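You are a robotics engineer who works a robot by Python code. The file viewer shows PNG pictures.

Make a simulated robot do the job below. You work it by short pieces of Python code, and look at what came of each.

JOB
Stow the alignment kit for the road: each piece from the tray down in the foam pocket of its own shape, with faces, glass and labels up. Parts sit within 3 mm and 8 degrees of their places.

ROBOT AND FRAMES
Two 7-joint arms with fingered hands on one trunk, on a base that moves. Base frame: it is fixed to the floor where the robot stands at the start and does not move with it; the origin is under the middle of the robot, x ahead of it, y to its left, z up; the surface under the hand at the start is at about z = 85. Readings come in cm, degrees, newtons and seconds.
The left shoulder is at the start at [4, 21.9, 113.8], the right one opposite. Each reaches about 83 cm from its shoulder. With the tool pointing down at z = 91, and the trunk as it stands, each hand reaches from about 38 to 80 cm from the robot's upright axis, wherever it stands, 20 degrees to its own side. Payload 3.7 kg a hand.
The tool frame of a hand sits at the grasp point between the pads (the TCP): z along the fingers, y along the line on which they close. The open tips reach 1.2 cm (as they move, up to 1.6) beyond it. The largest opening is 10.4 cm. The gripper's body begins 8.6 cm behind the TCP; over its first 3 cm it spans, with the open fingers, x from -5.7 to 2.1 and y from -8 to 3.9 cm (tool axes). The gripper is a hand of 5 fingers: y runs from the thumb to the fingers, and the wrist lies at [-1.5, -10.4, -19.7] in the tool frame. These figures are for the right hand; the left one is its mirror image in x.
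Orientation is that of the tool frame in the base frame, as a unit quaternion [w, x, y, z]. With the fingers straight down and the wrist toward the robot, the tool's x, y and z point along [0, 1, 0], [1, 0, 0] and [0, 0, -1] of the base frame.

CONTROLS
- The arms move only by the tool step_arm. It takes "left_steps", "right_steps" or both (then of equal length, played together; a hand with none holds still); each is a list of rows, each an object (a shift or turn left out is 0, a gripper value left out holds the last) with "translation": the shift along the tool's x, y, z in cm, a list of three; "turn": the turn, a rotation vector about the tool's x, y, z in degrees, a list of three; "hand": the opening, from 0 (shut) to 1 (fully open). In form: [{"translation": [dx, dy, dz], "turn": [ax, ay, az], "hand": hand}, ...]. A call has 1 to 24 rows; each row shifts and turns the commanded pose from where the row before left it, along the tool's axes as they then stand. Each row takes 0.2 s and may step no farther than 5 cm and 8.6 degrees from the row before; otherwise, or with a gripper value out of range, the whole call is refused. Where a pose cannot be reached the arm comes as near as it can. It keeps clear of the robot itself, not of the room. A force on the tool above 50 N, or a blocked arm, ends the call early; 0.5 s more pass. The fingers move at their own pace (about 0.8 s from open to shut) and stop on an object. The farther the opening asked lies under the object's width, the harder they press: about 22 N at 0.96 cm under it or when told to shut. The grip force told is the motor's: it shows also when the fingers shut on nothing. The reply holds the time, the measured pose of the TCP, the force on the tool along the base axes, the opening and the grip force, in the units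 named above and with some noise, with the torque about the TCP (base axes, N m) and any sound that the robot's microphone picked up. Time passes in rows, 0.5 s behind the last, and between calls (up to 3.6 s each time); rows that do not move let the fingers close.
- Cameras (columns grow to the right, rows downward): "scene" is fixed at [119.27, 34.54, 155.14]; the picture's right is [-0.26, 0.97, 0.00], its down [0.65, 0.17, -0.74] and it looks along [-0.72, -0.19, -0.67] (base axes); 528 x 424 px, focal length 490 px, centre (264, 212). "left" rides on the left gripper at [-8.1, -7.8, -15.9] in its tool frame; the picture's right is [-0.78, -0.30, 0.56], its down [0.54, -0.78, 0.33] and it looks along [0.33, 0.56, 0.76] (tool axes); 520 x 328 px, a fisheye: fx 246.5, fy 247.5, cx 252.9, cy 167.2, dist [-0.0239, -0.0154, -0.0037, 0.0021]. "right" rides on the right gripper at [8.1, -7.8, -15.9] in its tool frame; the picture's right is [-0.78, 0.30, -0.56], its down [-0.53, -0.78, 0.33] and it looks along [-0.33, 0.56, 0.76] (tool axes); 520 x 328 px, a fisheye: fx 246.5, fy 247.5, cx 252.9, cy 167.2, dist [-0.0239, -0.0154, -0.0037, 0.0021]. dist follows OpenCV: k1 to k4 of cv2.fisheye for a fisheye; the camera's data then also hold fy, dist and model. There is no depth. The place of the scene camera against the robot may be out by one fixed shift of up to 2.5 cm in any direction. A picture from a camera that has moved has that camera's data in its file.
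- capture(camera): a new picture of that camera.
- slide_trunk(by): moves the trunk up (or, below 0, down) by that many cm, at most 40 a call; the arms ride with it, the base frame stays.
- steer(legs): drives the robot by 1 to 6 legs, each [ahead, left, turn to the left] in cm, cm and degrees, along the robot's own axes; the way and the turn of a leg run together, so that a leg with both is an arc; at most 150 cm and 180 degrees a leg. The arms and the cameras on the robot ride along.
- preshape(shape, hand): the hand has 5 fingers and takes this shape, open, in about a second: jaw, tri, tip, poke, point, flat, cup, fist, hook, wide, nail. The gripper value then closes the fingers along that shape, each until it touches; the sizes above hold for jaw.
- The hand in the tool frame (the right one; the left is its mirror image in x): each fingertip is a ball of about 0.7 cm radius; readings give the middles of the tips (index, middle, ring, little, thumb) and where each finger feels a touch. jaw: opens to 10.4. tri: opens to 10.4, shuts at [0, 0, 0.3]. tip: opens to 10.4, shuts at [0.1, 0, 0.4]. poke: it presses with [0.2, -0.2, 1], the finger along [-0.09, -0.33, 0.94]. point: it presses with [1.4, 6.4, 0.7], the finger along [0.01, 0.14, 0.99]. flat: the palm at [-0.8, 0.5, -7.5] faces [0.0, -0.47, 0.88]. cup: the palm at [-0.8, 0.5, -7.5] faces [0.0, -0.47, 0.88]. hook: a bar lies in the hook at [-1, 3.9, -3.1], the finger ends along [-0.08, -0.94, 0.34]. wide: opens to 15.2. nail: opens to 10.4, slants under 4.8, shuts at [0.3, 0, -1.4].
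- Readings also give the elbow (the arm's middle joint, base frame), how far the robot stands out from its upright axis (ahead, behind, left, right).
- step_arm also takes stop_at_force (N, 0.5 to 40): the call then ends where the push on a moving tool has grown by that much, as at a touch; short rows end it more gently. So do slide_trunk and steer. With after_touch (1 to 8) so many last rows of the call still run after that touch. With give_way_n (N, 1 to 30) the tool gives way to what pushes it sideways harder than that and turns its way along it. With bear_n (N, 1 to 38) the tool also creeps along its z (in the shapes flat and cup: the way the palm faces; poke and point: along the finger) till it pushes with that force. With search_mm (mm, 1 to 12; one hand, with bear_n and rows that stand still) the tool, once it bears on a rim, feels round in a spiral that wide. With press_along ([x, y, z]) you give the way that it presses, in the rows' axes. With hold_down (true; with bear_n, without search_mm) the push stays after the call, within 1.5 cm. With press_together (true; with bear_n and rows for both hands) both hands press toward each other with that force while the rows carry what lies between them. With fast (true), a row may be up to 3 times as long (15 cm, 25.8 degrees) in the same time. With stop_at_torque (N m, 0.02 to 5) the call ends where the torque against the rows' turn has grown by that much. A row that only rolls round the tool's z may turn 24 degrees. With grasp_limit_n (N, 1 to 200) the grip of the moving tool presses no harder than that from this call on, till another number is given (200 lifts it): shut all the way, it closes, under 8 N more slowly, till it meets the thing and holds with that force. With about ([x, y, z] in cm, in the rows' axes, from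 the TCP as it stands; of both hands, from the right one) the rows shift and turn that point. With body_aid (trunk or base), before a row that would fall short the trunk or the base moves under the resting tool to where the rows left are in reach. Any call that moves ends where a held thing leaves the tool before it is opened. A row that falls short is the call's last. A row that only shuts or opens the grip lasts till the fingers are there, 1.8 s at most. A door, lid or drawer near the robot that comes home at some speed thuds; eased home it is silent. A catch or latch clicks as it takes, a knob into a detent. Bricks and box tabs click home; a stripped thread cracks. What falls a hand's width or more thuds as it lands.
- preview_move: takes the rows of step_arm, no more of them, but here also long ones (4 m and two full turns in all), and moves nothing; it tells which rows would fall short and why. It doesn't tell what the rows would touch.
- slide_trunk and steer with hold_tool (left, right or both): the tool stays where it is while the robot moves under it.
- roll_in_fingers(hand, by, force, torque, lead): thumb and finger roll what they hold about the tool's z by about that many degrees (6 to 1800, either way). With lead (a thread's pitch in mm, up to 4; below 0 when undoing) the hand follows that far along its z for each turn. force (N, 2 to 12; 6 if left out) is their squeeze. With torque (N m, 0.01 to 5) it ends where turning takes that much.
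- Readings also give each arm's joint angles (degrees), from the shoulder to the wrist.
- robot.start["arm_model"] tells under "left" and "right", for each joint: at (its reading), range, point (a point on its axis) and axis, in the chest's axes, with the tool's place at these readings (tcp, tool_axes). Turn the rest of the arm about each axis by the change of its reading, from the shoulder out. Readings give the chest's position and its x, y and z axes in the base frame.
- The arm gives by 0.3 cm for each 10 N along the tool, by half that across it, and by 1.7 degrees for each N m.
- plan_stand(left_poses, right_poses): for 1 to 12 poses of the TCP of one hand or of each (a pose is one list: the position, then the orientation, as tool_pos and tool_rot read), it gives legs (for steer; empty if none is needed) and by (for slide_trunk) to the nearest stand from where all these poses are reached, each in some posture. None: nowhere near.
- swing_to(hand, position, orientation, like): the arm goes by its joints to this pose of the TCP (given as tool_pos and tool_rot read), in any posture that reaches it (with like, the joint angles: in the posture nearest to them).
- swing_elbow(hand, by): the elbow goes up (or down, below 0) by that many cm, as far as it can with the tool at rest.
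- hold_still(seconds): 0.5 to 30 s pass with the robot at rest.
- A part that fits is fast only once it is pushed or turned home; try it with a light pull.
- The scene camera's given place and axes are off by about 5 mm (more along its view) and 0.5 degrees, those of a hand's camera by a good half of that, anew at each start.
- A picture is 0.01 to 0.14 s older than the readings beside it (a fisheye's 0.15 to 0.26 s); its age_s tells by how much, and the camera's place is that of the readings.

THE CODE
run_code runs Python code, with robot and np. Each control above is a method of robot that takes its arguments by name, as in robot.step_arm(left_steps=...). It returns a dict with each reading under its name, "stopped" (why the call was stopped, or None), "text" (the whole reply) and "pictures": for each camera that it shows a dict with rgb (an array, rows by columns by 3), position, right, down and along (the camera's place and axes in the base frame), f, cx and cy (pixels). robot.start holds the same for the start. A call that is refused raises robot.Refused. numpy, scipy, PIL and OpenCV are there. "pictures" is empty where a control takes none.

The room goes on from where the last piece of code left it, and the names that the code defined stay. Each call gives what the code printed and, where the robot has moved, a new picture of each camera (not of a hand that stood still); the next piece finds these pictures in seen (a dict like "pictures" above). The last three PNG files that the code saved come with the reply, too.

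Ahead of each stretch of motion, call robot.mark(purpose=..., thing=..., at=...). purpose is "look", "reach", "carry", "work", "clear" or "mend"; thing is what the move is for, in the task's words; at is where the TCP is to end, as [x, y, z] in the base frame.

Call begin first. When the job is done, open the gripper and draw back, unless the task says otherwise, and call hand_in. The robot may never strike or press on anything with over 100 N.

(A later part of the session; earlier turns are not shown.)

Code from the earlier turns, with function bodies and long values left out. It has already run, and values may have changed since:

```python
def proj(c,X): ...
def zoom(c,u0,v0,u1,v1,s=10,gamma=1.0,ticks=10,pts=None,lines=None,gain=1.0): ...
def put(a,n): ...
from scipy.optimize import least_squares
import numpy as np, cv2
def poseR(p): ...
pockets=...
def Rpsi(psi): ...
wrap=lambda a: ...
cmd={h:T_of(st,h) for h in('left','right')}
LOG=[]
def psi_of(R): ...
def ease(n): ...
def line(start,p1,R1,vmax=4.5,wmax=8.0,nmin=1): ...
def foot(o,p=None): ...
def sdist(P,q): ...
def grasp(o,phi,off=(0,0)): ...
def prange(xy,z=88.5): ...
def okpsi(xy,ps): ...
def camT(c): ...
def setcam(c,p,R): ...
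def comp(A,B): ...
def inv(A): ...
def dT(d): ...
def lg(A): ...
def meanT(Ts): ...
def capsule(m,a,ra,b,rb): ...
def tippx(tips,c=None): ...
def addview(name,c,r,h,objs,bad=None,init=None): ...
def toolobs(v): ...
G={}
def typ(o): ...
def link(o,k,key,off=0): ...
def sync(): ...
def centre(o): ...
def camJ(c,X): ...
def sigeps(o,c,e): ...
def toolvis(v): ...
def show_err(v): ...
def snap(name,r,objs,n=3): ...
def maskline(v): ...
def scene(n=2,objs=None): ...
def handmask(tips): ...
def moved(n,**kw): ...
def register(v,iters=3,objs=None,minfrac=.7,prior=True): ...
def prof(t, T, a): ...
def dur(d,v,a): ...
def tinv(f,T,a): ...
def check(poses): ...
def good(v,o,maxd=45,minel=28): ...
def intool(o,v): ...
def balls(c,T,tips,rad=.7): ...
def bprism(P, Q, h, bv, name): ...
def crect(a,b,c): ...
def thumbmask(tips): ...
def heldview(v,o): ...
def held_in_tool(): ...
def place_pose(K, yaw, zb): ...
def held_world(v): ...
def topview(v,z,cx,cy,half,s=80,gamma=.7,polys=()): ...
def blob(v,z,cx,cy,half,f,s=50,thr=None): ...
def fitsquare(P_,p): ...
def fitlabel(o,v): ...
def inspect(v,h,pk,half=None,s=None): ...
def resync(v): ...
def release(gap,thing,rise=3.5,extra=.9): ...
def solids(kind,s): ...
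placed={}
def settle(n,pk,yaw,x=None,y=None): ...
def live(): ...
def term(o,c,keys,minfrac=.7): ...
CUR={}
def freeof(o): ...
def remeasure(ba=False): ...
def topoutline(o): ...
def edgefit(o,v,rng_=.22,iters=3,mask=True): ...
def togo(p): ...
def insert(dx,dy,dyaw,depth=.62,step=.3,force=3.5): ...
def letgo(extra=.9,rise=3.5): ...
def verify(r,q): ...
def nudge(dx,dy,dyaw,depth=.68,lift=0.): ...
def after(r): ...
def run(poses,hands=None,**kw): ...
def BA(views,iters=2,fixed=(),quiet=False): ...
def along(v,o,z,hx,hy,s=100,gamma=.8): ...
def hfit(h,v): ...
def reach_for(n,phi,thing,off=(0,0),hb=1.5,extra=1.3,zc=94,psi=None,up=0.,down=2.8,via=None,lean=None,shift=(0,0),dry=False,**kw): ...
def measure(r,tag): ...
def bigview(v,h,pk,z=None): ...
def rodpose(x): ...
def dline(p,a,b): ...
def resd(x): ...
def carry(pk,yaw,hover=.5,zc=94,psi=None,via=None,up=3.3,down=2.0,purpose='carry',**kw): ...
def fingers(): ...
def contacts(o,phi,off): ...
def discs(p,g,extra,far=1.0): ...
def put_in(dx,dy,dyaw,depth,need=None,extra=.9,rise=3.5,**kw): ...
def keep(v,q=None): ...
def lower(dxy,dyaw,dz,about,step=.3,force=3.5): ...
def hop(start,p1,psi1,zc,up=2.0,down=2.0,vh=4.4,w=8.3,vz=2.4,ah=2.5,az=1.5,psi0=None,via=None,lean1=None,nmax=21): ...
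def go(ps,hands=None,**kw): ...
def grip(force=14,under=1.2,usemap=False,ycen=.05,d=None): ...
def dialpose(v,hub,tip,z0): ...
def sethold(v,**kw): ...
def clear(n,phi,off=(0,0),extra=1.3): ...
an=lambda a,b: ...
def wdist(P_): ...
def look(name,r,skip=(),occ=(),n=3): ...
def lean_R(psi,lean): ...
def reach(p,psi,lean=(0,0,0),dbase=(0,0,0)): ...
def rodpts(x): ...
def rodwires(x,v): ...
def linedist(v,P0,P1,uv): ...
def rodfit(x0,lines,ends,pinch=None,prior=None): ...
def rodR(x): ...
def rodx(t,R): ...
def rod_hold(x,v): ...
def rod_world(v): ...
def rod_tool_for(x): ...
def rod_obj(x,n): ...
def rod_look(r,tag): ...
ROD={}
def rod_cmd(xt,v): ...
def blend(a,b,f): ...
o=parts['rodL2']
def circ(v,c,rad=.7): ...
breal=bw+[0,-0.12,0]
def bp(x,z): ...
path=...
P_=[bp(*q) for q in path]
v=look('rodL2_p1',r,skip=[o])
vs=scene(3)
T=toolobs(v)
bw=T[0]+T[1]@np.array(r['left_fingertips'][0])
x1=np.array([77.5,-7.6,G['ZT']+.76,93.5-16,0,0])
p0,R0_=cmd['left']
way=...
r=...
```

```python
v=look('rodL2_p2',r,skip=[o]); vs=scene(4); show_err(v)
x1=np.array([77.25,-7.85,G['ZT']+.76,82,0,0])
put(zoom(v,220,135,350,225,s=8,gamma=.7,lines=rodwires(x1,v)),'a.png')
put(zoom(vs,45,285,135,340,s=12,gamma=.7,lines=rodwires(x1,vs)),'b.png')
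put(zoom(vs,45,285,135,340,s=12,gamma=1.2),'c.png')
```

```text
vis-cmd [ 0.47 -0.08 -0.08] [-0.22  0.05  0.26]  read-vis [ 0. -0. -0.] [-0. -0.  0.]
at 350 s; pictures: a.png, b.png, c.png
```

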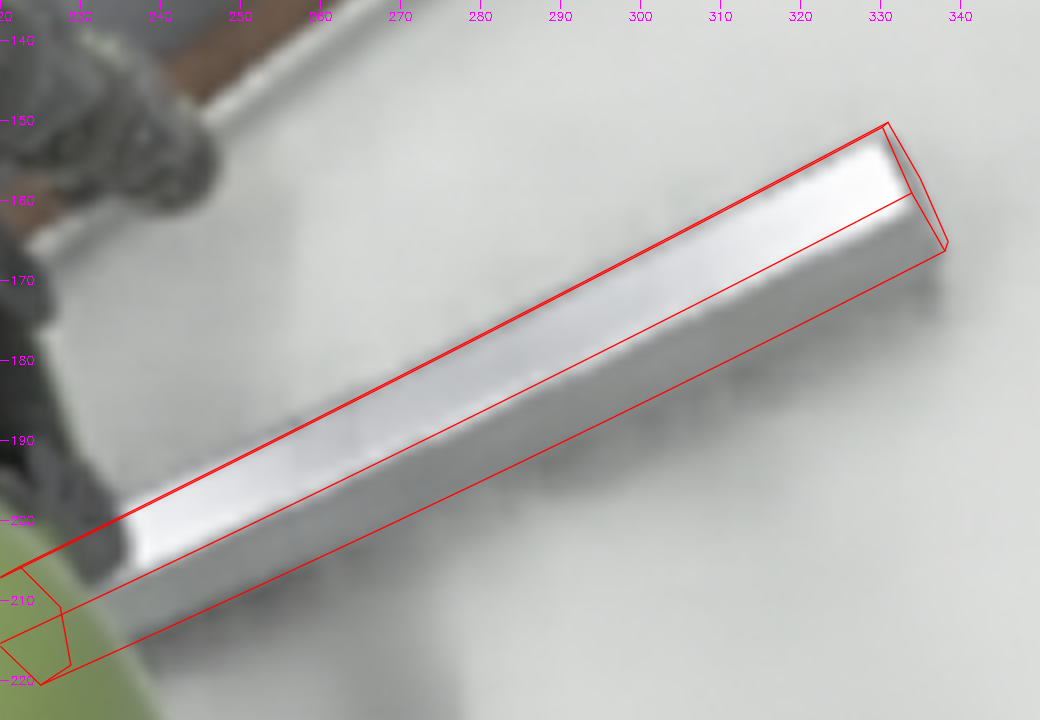

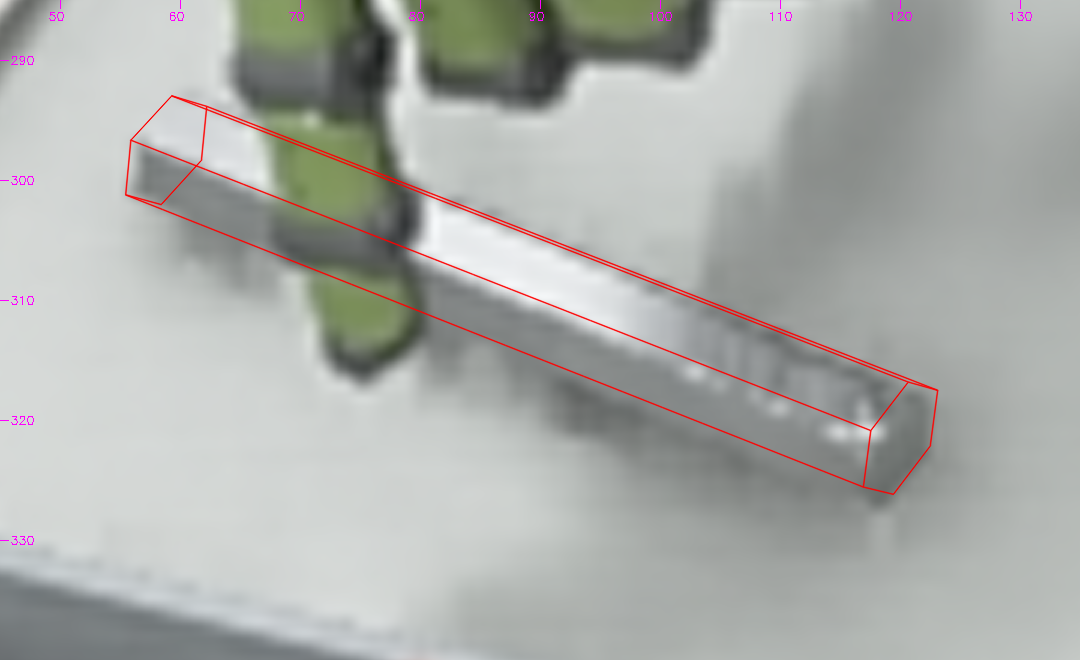

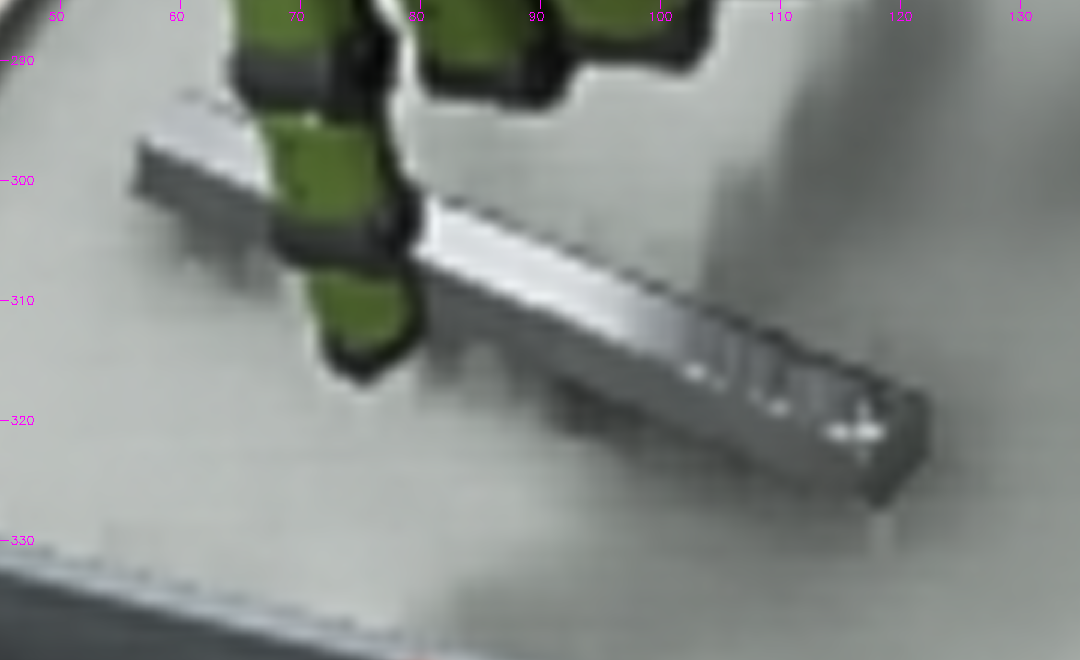

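```python
L_=[(v,1,np.array(u),.5) for u in[(237.5,206.0),(265,193.8),(300,178.0),(333,161.5)]]+[(v,2,np.array(u),.6) for u in[(235,197.5),(260,186),(300,167.3),(330,152.3)]]
L_+=[(vs,2,np.array(u),.7) for u in[(57,296.8),(80,306.6),(96,313),(116,321.8)]]+[(vs,1,np.array(u),.7) for u in[(84,301.6),(105,310.3),(118,316.3)]]
E_=[(v,0,2,np.array([330.2,152.2]),.7),(v,0,1,np.array([333.8,161.3]),.7),(vs,0,2,np.array([56.5,296.7]),1.),(vs,1,2,np.array([117.5,321.5]),1.)]
xr=rodfit(x1,L_,E_,prior=(x1,np.array([2,2,.02,10,.05,.05]))); print(np.round(xr,2))
for rr in LOG[-22:]:
    print(rr['t'],np.round(rr['left_tool_pos'],2),rr['left_finger_gap'],rr['left_gripper_force'],rr['left_fingertips'][0],rr['left_fingertips'][4],rr.get('left_mean force',rr['left_wrist_force']),rr['left_moment'],(rr['stopped'] or '')[:40])
print(ROD['t'],np.round(ROD['R'],3))
```

```text
res [-0.3 -0.6 -1.4 -0.3  1.5  1.1  0.3  0.6  0.8  0.8  0.2  0.6 -1.1 -1.4
 -0.7  0.1  0.6 -0.1 -0.4  0.3 -0.6 -0.4  0.3  0.   0.   0.2 -0.2  0.1
 -0. ] sd [0.02 0.04 0.02 0.23 0.05 0.05]
[77.28 -7.78 86.26 80.46  0.   -0.  ]
297.0 [57.47 32.59 90.19] 1.69 13.5 [-0.94, 1.47, 0.39] [0.11, -1.62, 0.27] [-0.03, 0.0, -1.04] [0.02, -0.01, 0.02] 
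298.9 [57.34 32.73 89.14] 1.69 14.5 [-0.94, 1.47, 0.39] [0.11, -1.62, 0.27] [0.24, -0.67, -0.8] [0.01, 0.01, 0.02] 
301.4 [57.31 32.72 92.6 ] 2.62 0.0 [-0.85, 2.01, 0.36] [0.12, -2.07, 0.29] [-0.7, -0.1, -0.9] [0.01, 0.0, 0.01] 
302.3 [57.29 32.7  92.58] 14.78 0.1 [-0.57, 7.87, -1.22] [0.07, -8.25, -1.25] [1.5, -1.1, -0.2] [0.0, -0.02, -0.02] 
305.9 [63.19  4.32 88.06] 14.32 0.0 [-0.65, 7.71, -0.92] [0.0, -7.94, -0.96] [0.01, -0.06, 0.23] [0.0, -0.01, 0.0] 
307.6 [63.23  4.13 86.28] 13.82 0.0 [-0.62, 7.43, -0.82] [0.05, -7.69, -0.87] [-0.1, -0.33, 0.13] [0.03, 0.0, -0.06] 
308.9 [63.07  4.27 89.42] 14.58 0.1 [-0.59, 7.84, -1.06] [-0.06, -7.97, -1.19] [0.1, -0.8, 0.1] [0.05, -0.03, 0.03] 
309.8 [63.06  4.27 89.42] 9.66 0.0 [-0.02, 5.81, 0.25] [0.01, -6.05, 0.09] [-0.3, 0.1, -0.8] [0.0, 0.0, -0.01] 
313.7 [63.79  3.91 88.64] 2.72 0.1 [-0.35, 2.05, -1.21] [-0.12, -2.2, -1.51] [-0.22, 0.02, 0.33] [0.02, -0.02, 0.01] 
315.8 [63.73  3.76 85.42] 2.72 0.1 [-0.35, 2.05, -1.21] [-0.12, -2.2, -1.51] [-0.01, -0.12, -0.3] [0.01, 0.01, -0.04] 
318.6 [63.74  3.89 84.89] 1.4 4.7 [-0.41, 1.28, -1.4] [-0.3, -1.64, -1.47] [0.01, 0.18, 1.41] [-0.01, 0.0, 0.02] 
319.6 [63.69  3.88 86.05] 1.1 4.7 [-0.31, 1.21, -1.38] [-0.19, -1.55, -1.45] [-0.21, 0.12, -1.98] [0.01, 0.0, -0.05] 
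322.6 [63.69  3.88 86.05] 1.08 4.7 [-0.31, 1.21, -1.38] [-0.19, -1.55, -1.45] [-0.07, 0.09, -2.16] [0.0, -0.02, 0.02] 
327.5 [51.86 39.47 88.28] 0.99 5.0 [-0.42, 1.17, -1.38] [-0.21, -1.49, -1.45] [0.14, -0.11, -2.34] [0.01, 0.0, -0.04] 
329.4 [51.44 38.96 87.77] 1.0 4.6 [-0.3, 1.2, -1.3] [-0.21, -1.49, -1.45] [-0.09, 1.85, -1.91] [0.01, -0.01, 0.0] 
330.8 [51.38 38.84 87.41] 1.06 5.3 [-0.3, 1.2, -1.3] [-0.01, -1.51, -1.48] [-1.1, 0.96, -0.9] [0.0, -0.07, -0.01] 
332.5 [51.5  39.03 91.51] 2.17 0.1 [-0.24, 1.74, -1.41] [-0.24, -1.93, -1.46] [-0.8, -0.1, 0.0] [-0.01, -0.04, 0.01] 
337.3 [76.49 -6.42 90.27] 2.17 0.0 [-0.24, 1.74, -1.41] [-0.24, -1.93, -1.46] [-0.4, -0.6, -0.2] [-0.03, 0.01, -0.04] 
338.9 [76.48 -6.42 90.31] 9.59 0.1 [-1.27, 6.36, -0.05] [-1.79, 3.25, -2.7] [0.2, -0.9, -0.3] [-0.03, -0.01, 0.0] 
342.8 [72.57 -7.15 86.32] 9.59 0.1 [-1.36, 6.19, 0.02] [-1.8, 3.07, -2.74] [-1.6, -1.0, -0.2] [0.0, 0.01, -0.01] 
344.2 [74.47 -7.17 90.13] 0.0 0.1 [-1.41, 6.18, 0.05] [-1.8, 3.07, -2.74] [-0.1, -0.2, -0.7] [-0.02, 0.02, 0.02] 
345.1 [74.36 -7.18 89.97] 9.29 0.1 [-0.13, 5.81, 0.26] [-0.15, -5.45, 0.25] [-0.1, 0.3, 0.1] [-0.05, -0.01, -0.01] 
[-0.42112333 -0.09352363 -1.06189621] [[ 0.999  0.033 -0.011]
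 [ 0.029 -0.963 -0.269]
 [-0.02   0.268 -0.963]]
at 350 s; pictures: none, as the robot has not moved
```

```python
old,o=moved('rodL2',x=xr[0],y=xr[1],yaw=xr[3]-180)
CUR['n']='rodL2'; CUR['pk']='rodL_f'
psi=xr[3]-90
tc=xr[:2]-(Rpsi(psi)@np.array([-0.33,-0.05,0]))[:2]
OFF=np.array([0.47,-0.08,-0.05])
hov=np.r_[tc,88.6]-OFF
p0,R0_=cmd['left']; a0=psi_of(R0_)
fs=[.12,.4,.72,.93,1]
P_=[(p0+(hov-p0)*np.array([f,f,f**2]),Rpsi(a0+(psi-a0)*f)) for f in fs]; P_+=[P_[-1]]*3
print(check(P_),hov)
robot.mark(purpose='reach',thing='long rod',at=[float(tc[0]),float(tc[1]),84.9])
r=run(P_,[2.8/10.4]*len(P_))
```

```text
True [76.91163812 -7.38499467 88.65      ]
t=354.6  pos [77.47 -7.32 88.46] psi -9.2 err [ 0.56  0.06 -0.19] F [0.0, 0.24, -0.13] M [-0.03, -0.01, -0.02] gap 2.88 grip 0.0 q [87, 0, -95, 68, 55, -67, 68]
at 355 s; pictures: scene, left
```

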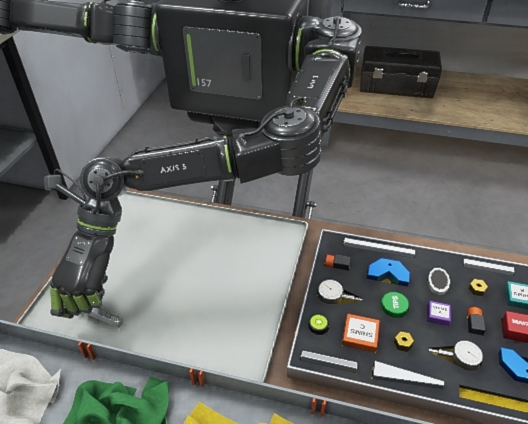

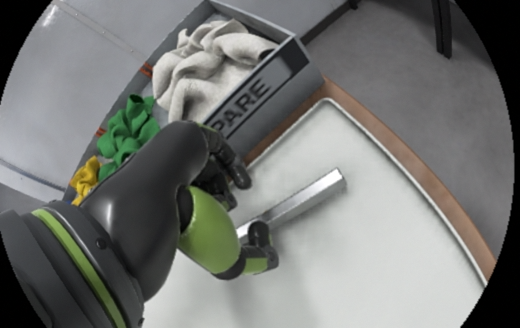

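```python
v=look('rodL2_h',r,skip=[o]); vs=scene(3); show_err(v); T=toolvis(v)
print('rod in tool',np.round(T[1].T@(xr[:3]-T[0]),2), r['left_fingertips'])
grid=[]
for y in range(-8,1): grid.append((proj(v,np.array([[-.15,y,z] for z in np.linspace(-8,0,9)])@T[1].T+T[0]),(255,255,0) if y%5 else (255,0,255)))
for z in range(-8,1): grid.append((proj(v,np.array([[-.15,y,z] for y in np.linspace(-8,0,9)])@T[1].T+T[0]),(0,255,255) if z%5 else (255,0,255)))
put(zoom(v,190,140,360,300,s=6,gamma=.7,lines=rodwires(xr,v)+balls(v,T,r['left_fingertips'])),'a.png')
put(zoom(v,180,190,300,300,s=9,gamma=.55,lines=grid),'b.png')
for n in('V2','dial1','magnet','wedge'):
    q=placed[n]; R_,t_=poseR(q['p']); P=np.c_[topoutline(q),np.zeros(len(topoutline(q)))]@R_.T+t_
    print(n,'h',round(q['p']['h'],2),np.round(P[:,:2],1).tolist() if n=='V2' else (np.round(P[:,:2].min(0),1),np.round(P[:,:2].max(0),1)))
print(reach([77.3,59.9,88.3],.5,(0,0,0)),reach([77.3,59.9,88.3],.5,(5,0,0)),reach([77.3,59.9,88.3],.5,(-5,0,0)),sep='\n')
```

```text
vis-cmd [ 0.58 -0.   -0.1 ] [-0.14 -0.09  0.42]  read-vis [ 0.  0. -0.] [-0. -0. -0.]
rod in tool [-0.42 -0.15  2.29] [[-0.16, 2.23, -1.43], [0.91, -0.45, -4.57], [2.52, -0.68, -5.55], [3.58, -0.86, -6.16], [-0.25, -2.18, -1.5]]
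V2 h 1.37 [[71.3, 58.8], [73.5, 60.7], [73.4, 63.9], [71.2, 65.8], [68.9, 65.7], [69.0, 64.0], [70.8, 62.3], [69.1, 60.4], [69.1, 58.7]]
Traceback (most recent call last):
  File "code192", line 9, in <module>
    q=placed[n]; R_,t_=poseR(q['p']); P=np.c_[topoutline(q),np.zeros(len(topoutline(q)))]@R_.T+t_
                                              ~~~~~~~~~~^^^
  File "code42", line 6, in topoutline
    if k=='dial': return circ(p['a']/2-.05,n=32)
                         ~~~~^^^^^^^^^^^^^^^^^^^
TypeError: circ() got an unexpected keyword argument 'n'
at 355 s; pictures: a.png, b.png
```

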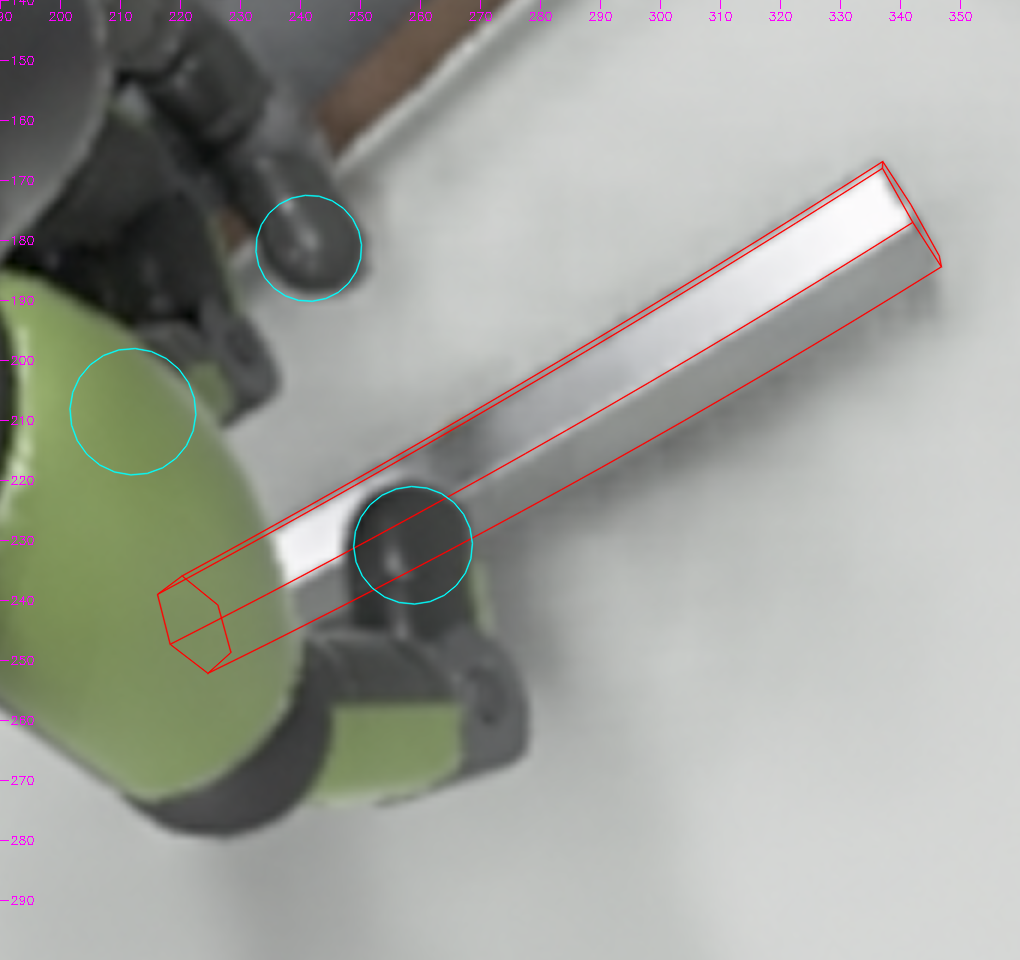

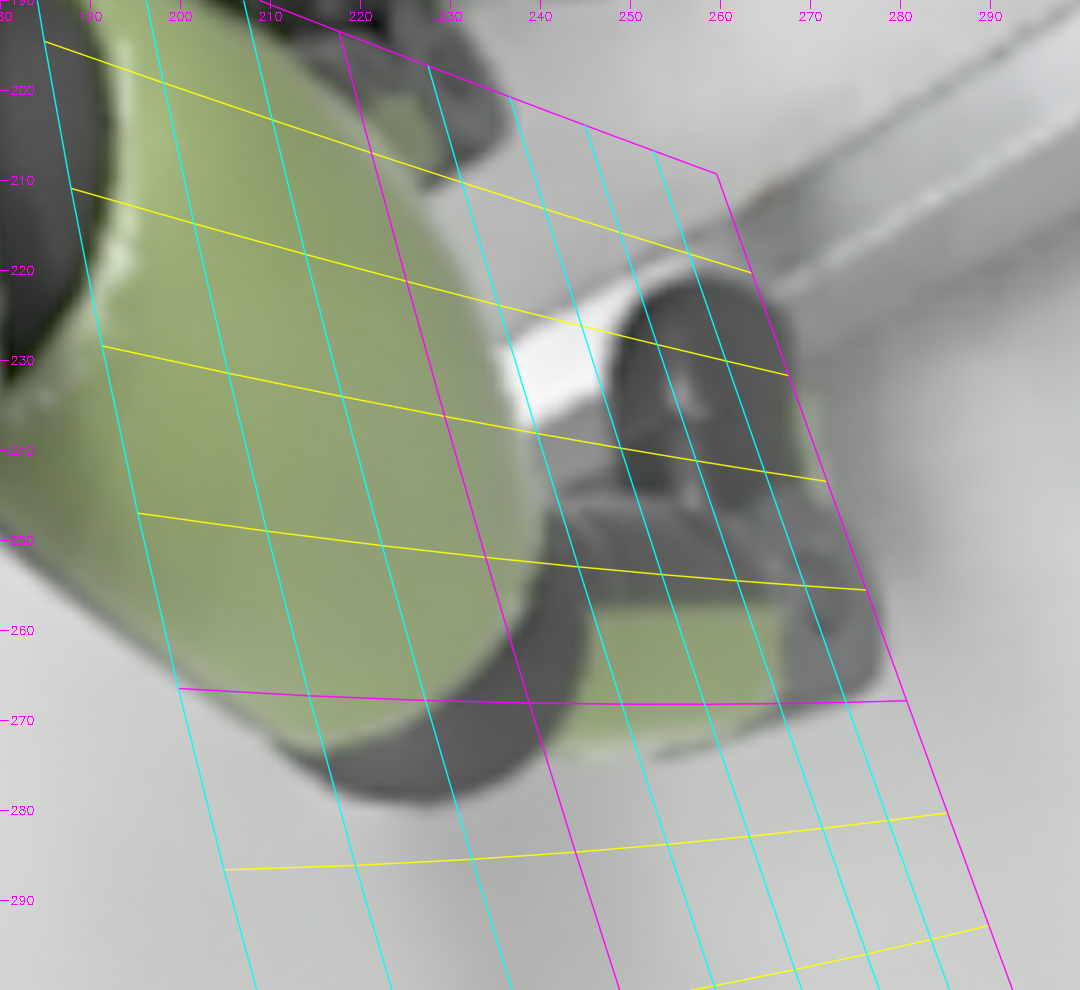

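```python
import linecache,re
circ3=circ
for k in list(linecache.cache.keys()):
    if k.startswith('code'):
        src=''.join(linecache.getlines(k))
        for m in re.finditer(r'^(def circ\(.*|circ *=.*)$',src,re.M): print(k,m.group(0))
```

```text
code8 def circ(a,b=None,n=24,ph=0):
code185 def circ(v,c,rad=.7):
at 355 s; pictures: none, as the robot has not moved
```

```python
import ast
src=''.join(linecache.getlines('code8')); tr=ast.parse(src)
for nd in tr.body:
    if isinstance(nd,ast.FunctionDef) and nd.name=='circ': s_=ast.get_source_segment(src,nd); print(s_); exec(s_,globals())
def onplane(v,T,uv,xt):
    f=lambda q: proj(v,(T[0]+T[1]@np.array([xt,q[0],q[1]]))[None])[0]-uv
    return np.round(least_squares(f,[-3,-2]).x,2)
for xt in(-.8,-1.05,-1.3):
    print(xt,[onplane(v,T,np.array(u),xt).tolist() for u in[(271,258),(278,259),(275,267),(268,269.5),(272,246),(266,257)]])
for n in('dial1','magnet','wedge'):
    q=placed[n]; R_,t_=poseR(q['p']); P=np.c_[topoutline(q),np.zeros(len(topoutline(q)))]@R_.T+t_
    print(n,'h',round(q['p']['h'],2),(np.round(P[:,:2].min(0),1),np.round(P[:,:2].max(0),1)))
for l in[(0,0,0),(5,0,0),(-5,0,0),(0,6,0),(0,-6,0),(-4,6,0),(4,6,0),(-4,-6,0),(4,-6,0)]:
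    R=lean_R(.5,l); print(l,'tool z',np.round(R[:,2],2),wdist([(np.array([77.3,59.6,87.6]),R)]),reach([77.3,59.6,87.6],.5,l))
put(zoom(vs,35,255,135,340,s=11,gamma=.55,lines=balls(vs,T,r['left_fingertips'])),'a.png')
```

```text
-0.8 [[-4.54, -2.18], [-4.59, -1.26], [-5.18, -2.07], [-5.34, -3.05], [-3.62, -1.45], [-4.49, -2.77]]
-1.05 [[-4.66, -2.66], [-4.71, -1.78], [-5.28, -2.56], [-5.43, -3.5], [-3.77, -1.96], [-4.61, -3.23]]
-1.3 [[-4.78, -3.14], [-4.83, -2.29], [-5.38, -3.05], [-5.53, -3.96], [-3.92, -2.46], [-4.73, -3.7]]
Traceback (most recent call last):
  File "code194", line 11, in <module>
    q=placed[n]; R_,t_=poseR(q['p']); P=np.c_[topoutline(q),np.zeros(len(topoutline(q)))]@R_.T+t_
                                              ~~~~~~~~~~^^^
  File "code42", line 6, in topoutline
    if k=='dial': return circ(p['a']/2-.05,n=32)
                         ~~~~^^^^^^^^^^^^^^^^^^^
TypeError: circ() got an unexpected keyword argument 'n'
at 355 s; pictures: none, as the robot has not moved
```

```python
ls=src.split('\n'); i=[k for k,l in enumerate(ls) if l.startswith('def circ(')][0]; j=i+1
while ls[j].startswith(' '): j+=1
s_='\n'.join(ls[i:j]); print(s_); exec(s_,globals())
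for n in('dial1','magnet','wedge'):
    q=placed[n]; R_,t_=poseR(q['p']); P=np.c_[topoutline(q),np.zeros(len(topoutline(q)))]@R_.T+t_
    print(n,'h',round(q['p']['h'],2),(np.round(P[:,:2].min(0),1),np.round(P[:,:2].max(0),1)))
for l in[(0,0,0),(5,0,0),(-5,0,0),(0,6,0),(0,-6,0),(-4,6,0),(4,6,0),(-4,-6,0),(4,-6,0)]:
    R=lean_R(.5,l); print(l,'tool z',np.round(R[:,2],2),wdist([(np.array([77.3,59.6,87.6]),R)]),reach([77.3,59.6,87.6],.5,l))
put(zoom(vs,35,255,135,340,s=11,gamma=.55,lines=balls(vs,T,r['left_fingertips'])),'a.png')
```

```text
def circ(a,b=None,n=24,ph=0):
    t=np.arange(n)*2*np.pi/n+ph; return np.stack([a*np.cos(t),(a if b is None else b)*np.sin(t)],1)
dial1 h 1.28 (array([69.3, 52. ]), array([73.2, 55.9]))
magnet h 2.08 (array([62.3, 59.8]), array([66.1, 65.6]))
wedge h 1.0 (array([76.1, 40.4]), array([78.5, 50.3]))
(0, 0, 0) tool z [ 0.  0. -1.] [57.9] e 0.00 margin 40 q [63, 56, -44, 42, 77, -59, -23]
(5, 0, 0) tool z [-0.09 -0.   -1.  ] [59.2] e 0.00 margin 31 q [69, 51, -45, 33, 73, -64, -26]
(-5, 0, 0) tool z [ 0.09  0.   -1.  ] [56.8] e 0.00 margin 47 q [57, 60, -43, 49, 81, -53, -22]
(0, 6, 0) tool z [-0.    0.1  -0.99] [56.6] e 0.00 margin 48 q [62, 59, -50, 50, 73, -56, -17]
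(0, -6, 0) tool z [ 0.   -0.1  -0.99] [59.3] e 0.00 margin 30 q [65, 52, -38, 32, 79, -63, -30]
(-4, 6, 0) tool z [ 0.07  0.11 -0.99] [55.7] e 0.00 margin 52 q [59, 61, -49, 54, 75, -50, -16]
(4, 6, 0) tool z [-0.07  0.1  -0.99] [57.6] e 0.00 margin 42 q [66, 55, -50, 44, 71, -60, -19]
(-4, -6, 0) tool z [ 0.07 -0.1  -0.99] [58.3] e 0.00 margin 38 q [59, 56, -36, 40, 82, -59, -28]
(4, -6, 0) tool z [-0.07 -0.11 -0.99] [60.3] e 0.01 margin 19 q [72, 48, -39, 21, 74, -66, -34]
at 355 s; pictures: a.png
```

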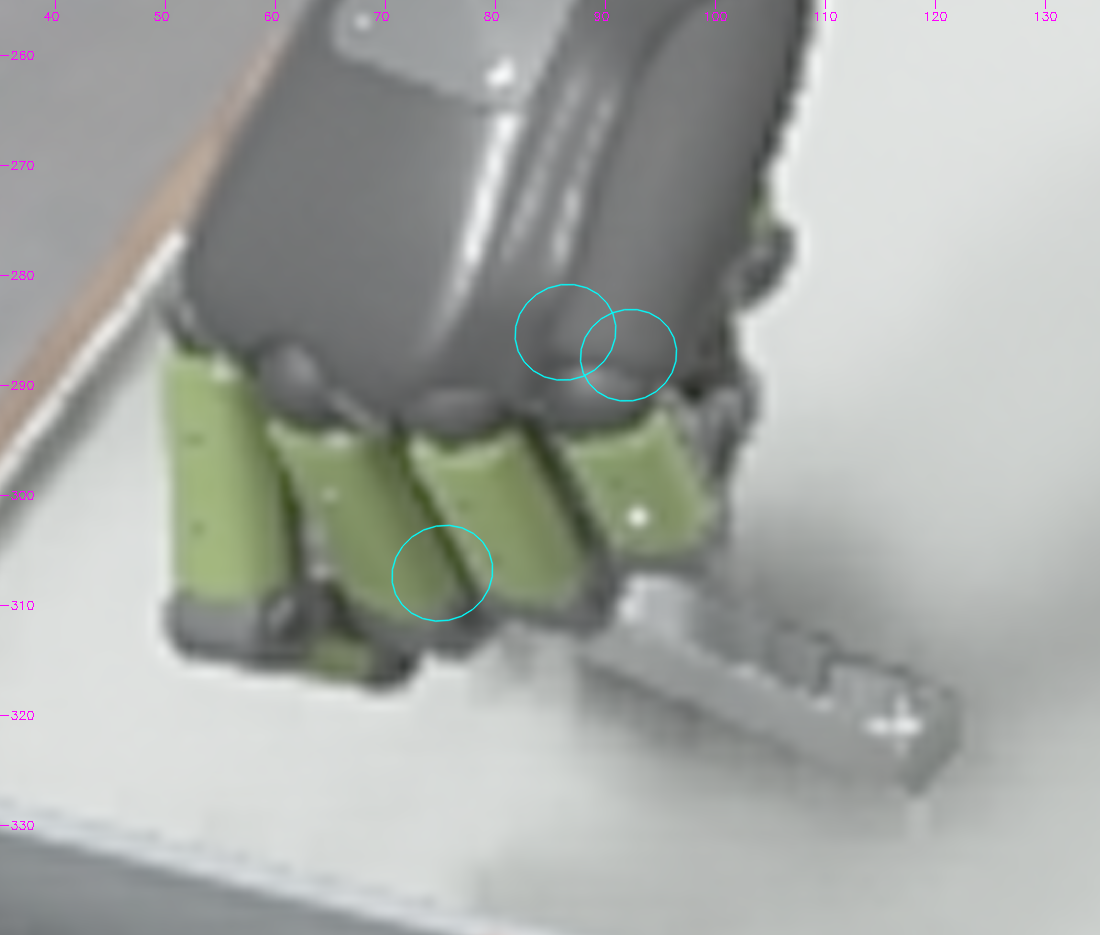

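```python
p0,R0_=cmd['left']
d=T[1]@np.array([-0.42+0.22,-0.15+0.05,0]); d[2]=0
dz=85.42-r['left_tool_pos'][2]-0.05
D=[(p0+d*min(1,f*2)+[0,0,dz*f],R0_) for f in(.12,.27,.42,.57,.72,.86,.95,1)]; D+=[D[-1]]*2
ROD['t']=np.array([-0.2,-0.1,-1.15])
K=pockets['rodL_f']['p']
Rh=lean_R(2.3,(4,5,0)); xh=rodx(np.zeros(3),Rh@ROD['R']); print('rod attitude',np.round(xh,1))
Vh=rodpts(xh); zc_=G['ZF']+0.55-Vh[...,2].min()
ph=np.array([K['x'],K['y']+.25,zc_])-Rh@ROD['t']; print(np.round(ph,2))
st_=(D[-1][0]+[0,0,.7],R0_)
C=hop(st_,ph-[0.3,0,0],2.3,zc=91.6,up=2.6,down=1.6,vz=1.6,ah=3,lean1=(4,5,0),nmax=24)
print(len(C),check(D),check(C),wdist(C)); print(np.round([p for p,R in C],1))
```

```text
rod attitude [  0.    0.    0.   90.4   6.  -11.4]
[77.2  59.93 88.81]
23 True True [52.9 52.8 52.5 51.7 50.3 48.6 47.1 45.9 45.1 44.6 44.5 44.7 45.3 46.3
 47.6 49.2 51.1 53.3 55.3 56.7 57.3 57.4 57.5]
[[76.8 -7.6 86.8]
 [76.8 -7.6 88.2]
 [76.8 -7.3 89.7]
 [76.8 -5.8 91.1]
 [76.8 -3.  91.6]
 [76.8  1.2 91.6]
 [76.8  5.5 91.6]
 [76.8  9.8 91.6]
 [76.8 14.1 91.6]
 [76.8 18.4 91.6]
 [76.8 22.7 91.6]
 [76.8 27.  91.6]
 [76.8 31.3 91.6]
 [76.9 35.5 91.6]
 [76.9 39.8 91.6]
 [76.9 44.1 91.6]
 [76.9 48.4 91.6]
 [76.9 52.7 91.6]
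 [76.9 56.5 91.6]
 [76.9 58.9 91.5]
 [76.9 59.9 90.7]
 [76.9 59.9 89.3]
 [76.9 59.9 88.8]]
at 355 s; pictures: scene
```

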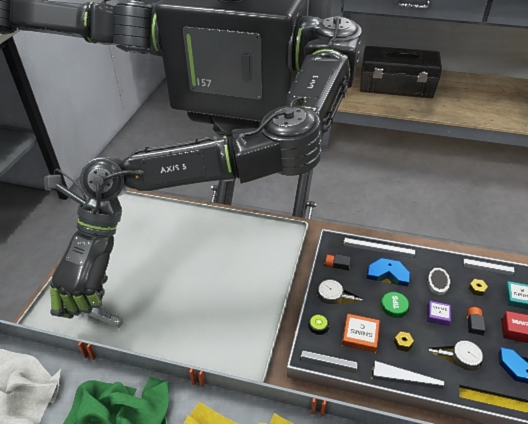

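```python
def backz(v,uv,z):
    return np.round(least_squares(lambda q: proj(v,np.array([[q[0],q[1],z]]))[0]-np.array(uv),[80,20]).x,1)
print([backz(vs,u,91.7).tolist() for u in[(2,322),(100,345),(200,369),(300,393.5),(400,418)]])
r=run(D,stop_at_force=3)
v2=look('rodL2_d',r,skip=[o]); T2=toolvis(v2); print('rod in tool',np.round(T2[1].T@(xr[:3]-T2[0]),2))
put(zoom(v2,190,140,380,300,s=6,gamma=.7,lines=rodwires(xr,v2)+balls(v2,T2,r['left_fingertips'])),'a.png')
```

```text
[[86.1, -16.2], [85.9, 0.5], [85.7, 16.3], [85.7, 30.9], [85.6, 44.3]]
t=356.7  pos [77.37 -7.65 85.65] psi -9.2 err [ 0.59 -0.08  0.09] F [-0.26, 0.01, -0.39] M [-0.01, -0.02, 0.03] gap 2.88 grip 0.1 q [84, 0, -97, 67, 53, -64, 69]
rod in tool [-0.09 -0.07 -0.64]
at 357 s; pictures: scene, left, a.png
```

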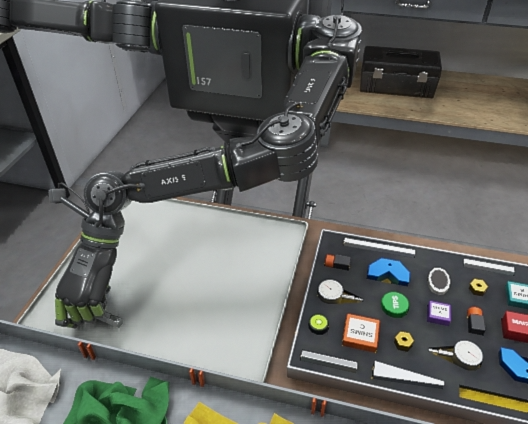

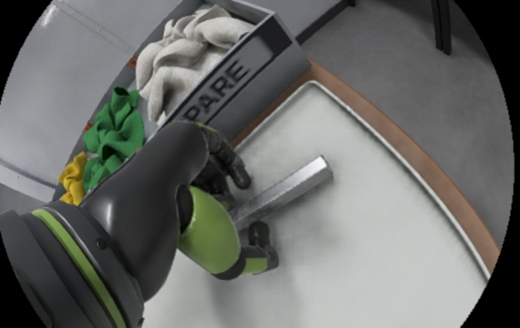

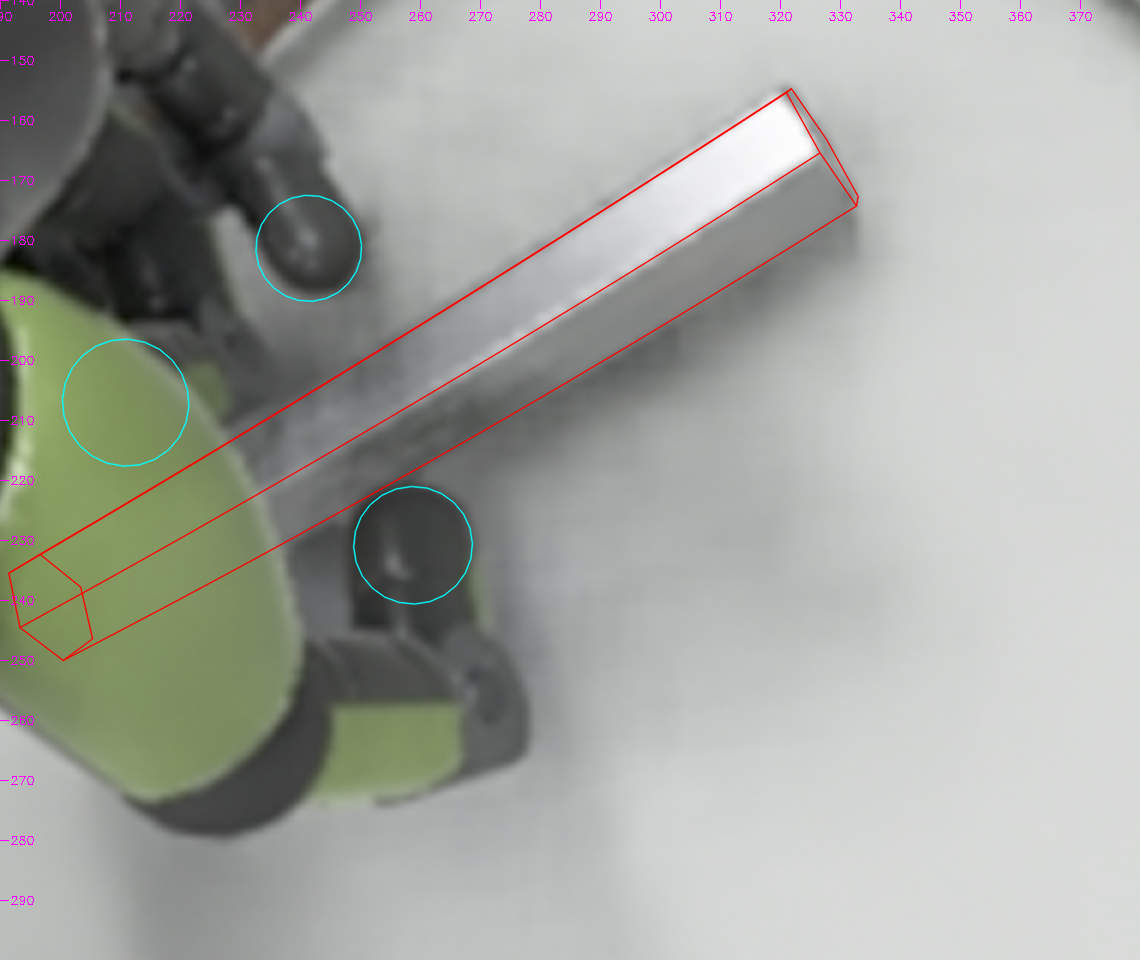

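```python
z0=dict(translation=[0,0,0])
rows=[dict(translation=[0.12,0,0.2])]+[z0]*5+[dict(hand=0.)]
r=robot.step_arm(left_steps=rows,bear_n=3,grasp_limit_n=5); LOG.append(r)
print(r['t'],r['stopped'],r['left_tool_pos'],r['left_finger_gap'],r['left_gripper_force'],r['left_fingertips'][0],r['left_fingertips'][4],r.get('left_mean force'),r.get('left_touch'))
p0,R0_=cmd['left']; p0=p0+R0_@np.array([.12,0,0]); p0[2]=r['left_tool_pos'][2]+0.2; cmd['left']=(p0,R0_)
if 0.8<r['left_finger_gap']<1.9 and not r['stopped']:
    robot.mark(purpose='carry',thing='long rod to its pocket at the far edge of the case',at=[77.2,59.6,87.6])
    r=run([(p0+[0,0,.5],R0_),(p0+[0,0,1.1],R0_)])
```

```text
359.4 None [77.34, -7.58, 84.7] 1.44 4.7 [-0.3, 1.32, -1.36] [-0.15, -1.56, -1.52] [0.16, -0.1, 1.84] [[-0.45, 1.18, -1.21], None, None, None, [-0.19, -1.04, -1.41]]
t=360.3  pos [77.46 -7.44 85.57] psi -9.1 err [ 0.66  0.01 -0.43] F [-1.3, -0.5, -2.2] M [0.02, -0.03, 0.02] gap 1.28 grip 5.2 q [84, 0, -97, 67, 52, -64, 69]
    tips [[-0.25, 1.35, -1.3], [0.94, -0.31, -5.67], [-0.15, -1.56, -1.52]] touch [[-0.26, 0.75, -1.37], None, None, None, [-0.26, -0.99, -1.38]]
at 360 s; pictures: scene, left
```

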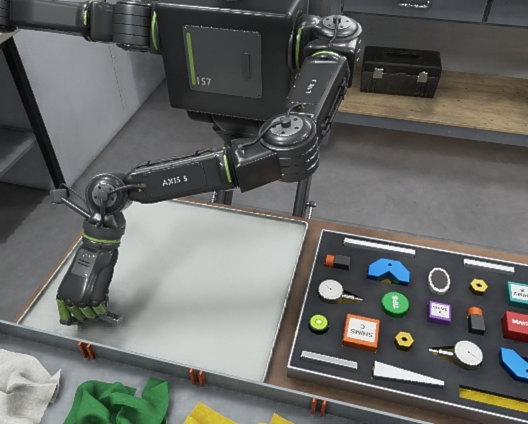

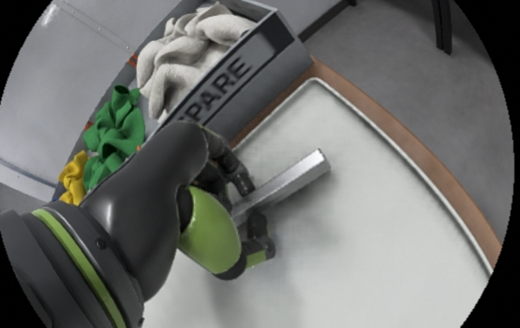

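```python
v=look('rodL2_l',r,skip=[o],n=2); show_err(v); T=toolvis(v); vs=scene(1)
x=rod_world(v); print(np.round(x,2))
put(zoom(v,210,135,350,245,s=8,gamma=.7,lines=rodwires(x,v)),'a.png')
put(zoom(vs,45,280,135,340,s=12,gamma=.6,lines=rodwires(x,vs)),'b.png')
put(zoom(v,210,135,350,245,s=8,gamma=.8),'c.png')
```

```text
vis-cmd [ 0.67  0.04 -0.37] [-0.06 -0.11  0.49]  read-vis [0. 0. 0.] [-0. -0. -0.]
[ 77.34  -7.59  86.78  79.29   1.1  -15.67]
at 360 s; pictures: a.png, b.png, c.png
```

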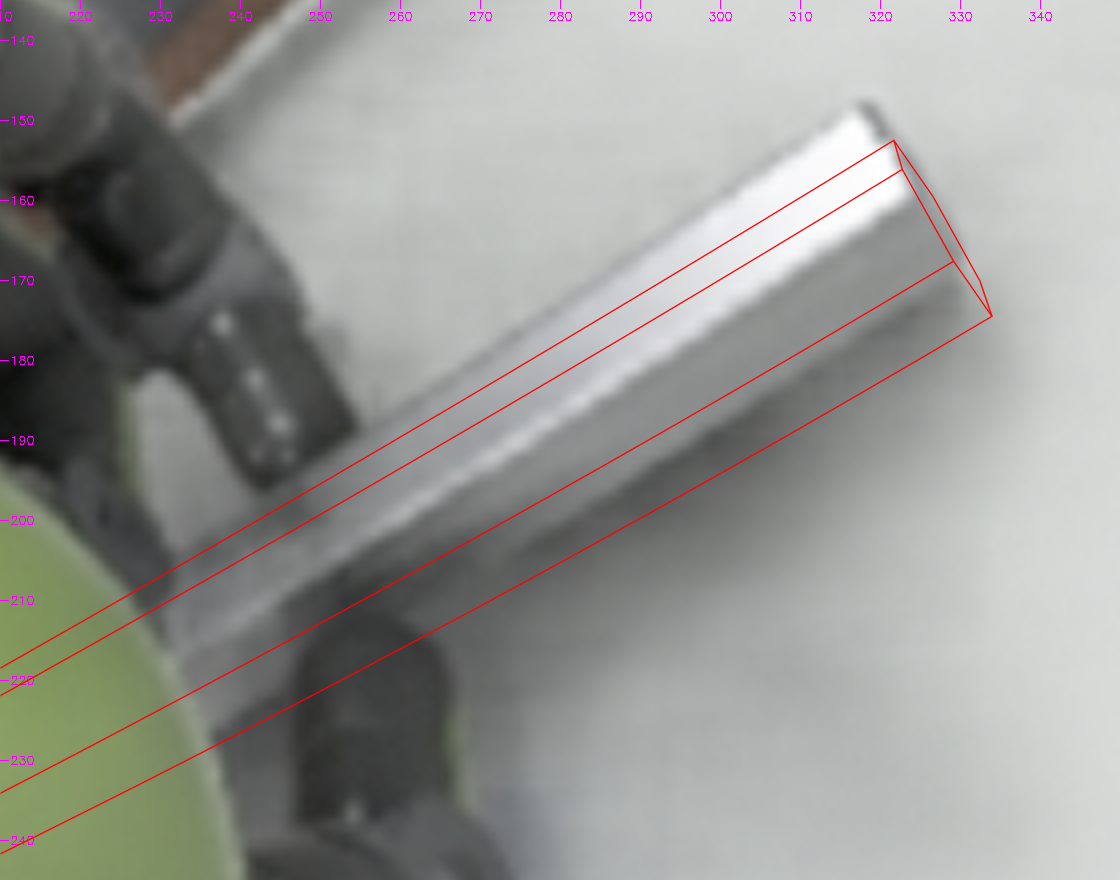

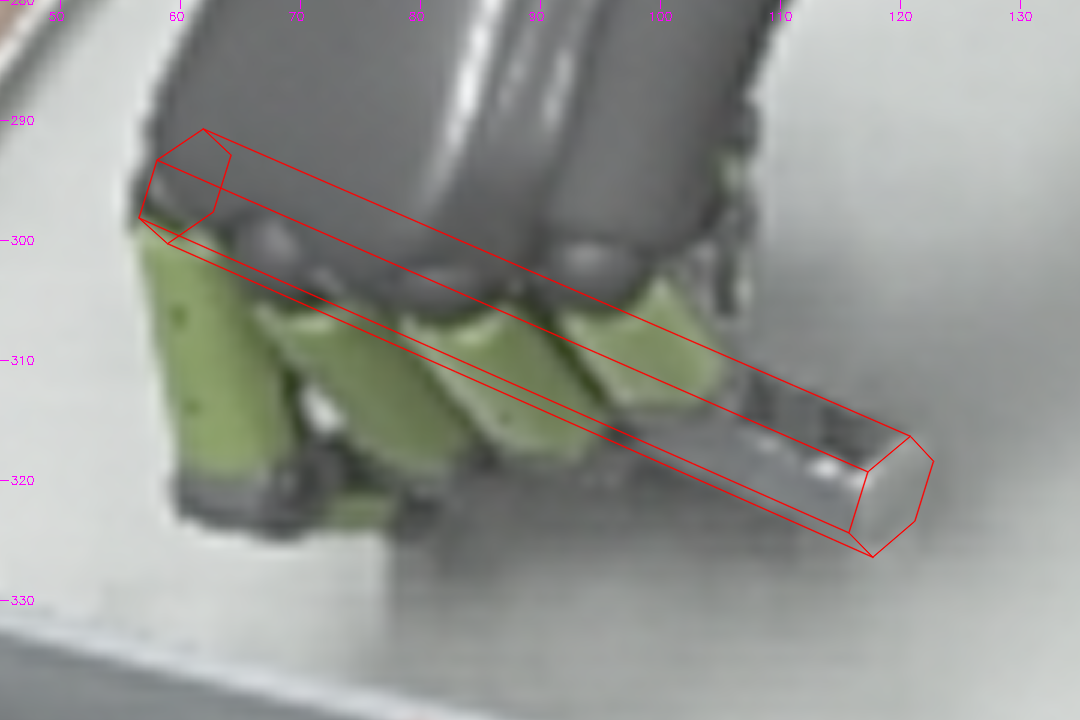

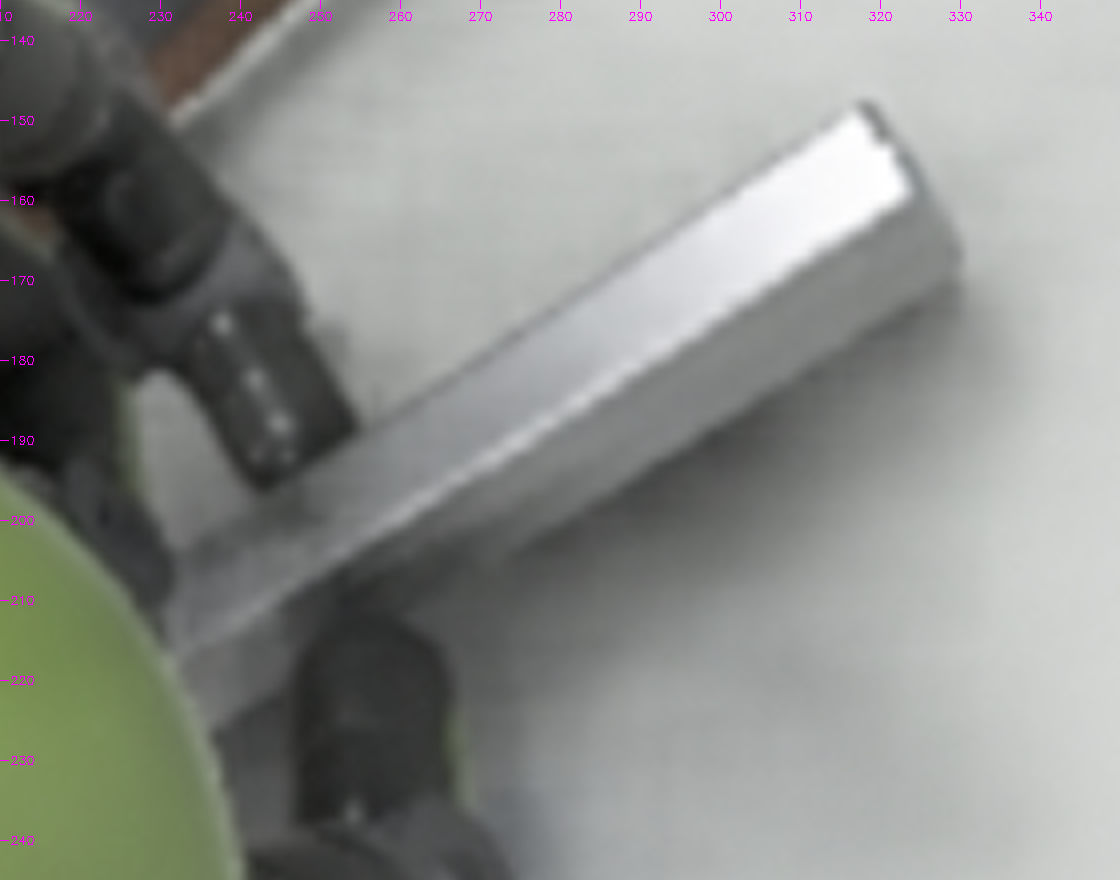

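```python
A=np.array
L_=[(v,2,A(u),.6) for u in[(317,148.3),(290,167.6),(256,189.2)]]+[(v,1,A(u),.5) for u in[(324,159.3),(290,182.4),(260,200.8),(233,216.7)]]+[(v,0,A(u),.9) for u in[(330,169),(300,189),(275,204),(238,226)]]
L_+=[(vs,2,A(u),.8) for u in[(109,317.2),(113.7,319.2)]]+[(vs,1,A(u),.9) for u in[(109,311.3),(118.5,315.5)]]+[(vs,3,A(u),1.) for u in[(104,319.5),(113,323.7)]]
E_=[(v,0,2,A([317.7,148.]),.7),(v,0,1,A([324.2,159.3]),.7),(v,0,0,A([330.3,168.5]),1.),(vs,1,2,A([116.7,320.3]),1.)]
x0=x.copy(); x0[5]=0
xl=rodfit(x0,L_,E_,pinch=(T,-0.1,.08),prior=(x0,A([1,.2,.3,10,5,30]))); print(np.round(xl,2)); rod_hold(xl,v); print(np.round(ROD['R'],3))
put(zoom(v,210,135,350,245,s=8,gamma=.7,lines=rodwires(xl,v)),'a.png')
put(zoom(vs,75,295,135,340,s=14,gamma=.6,lines=rodwires(xl,vs)),'b.png')
```

```text
res [ 1.  -0.4  0.9  0.1 -1.3 -0.3  1.  -0.1 -0.9 -0.5 -0.6  0.5  0.2 -0.1
 -0.3 -0.1 -0.2  0.2  0.7 -0.3  0.1  0.6 -0.2 -0.   0.1  0.1 -0.  -0.5
  1.2  0.  -0.8 -0.1] sd [0.06 0.04 0.1  0.63 1.1  2.59]
[77.32 -7.7  87.14 79.71 -3.   -2.92]
rod in tool [-0.31 -0.1  -1.52]
[[ 0.998  0.019  0.053]
 [ 0.022 -0.999 -0.048]
 [ 0.052  0.049 -0.997]]
at 360 s; pictures: a.png, b.png
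```

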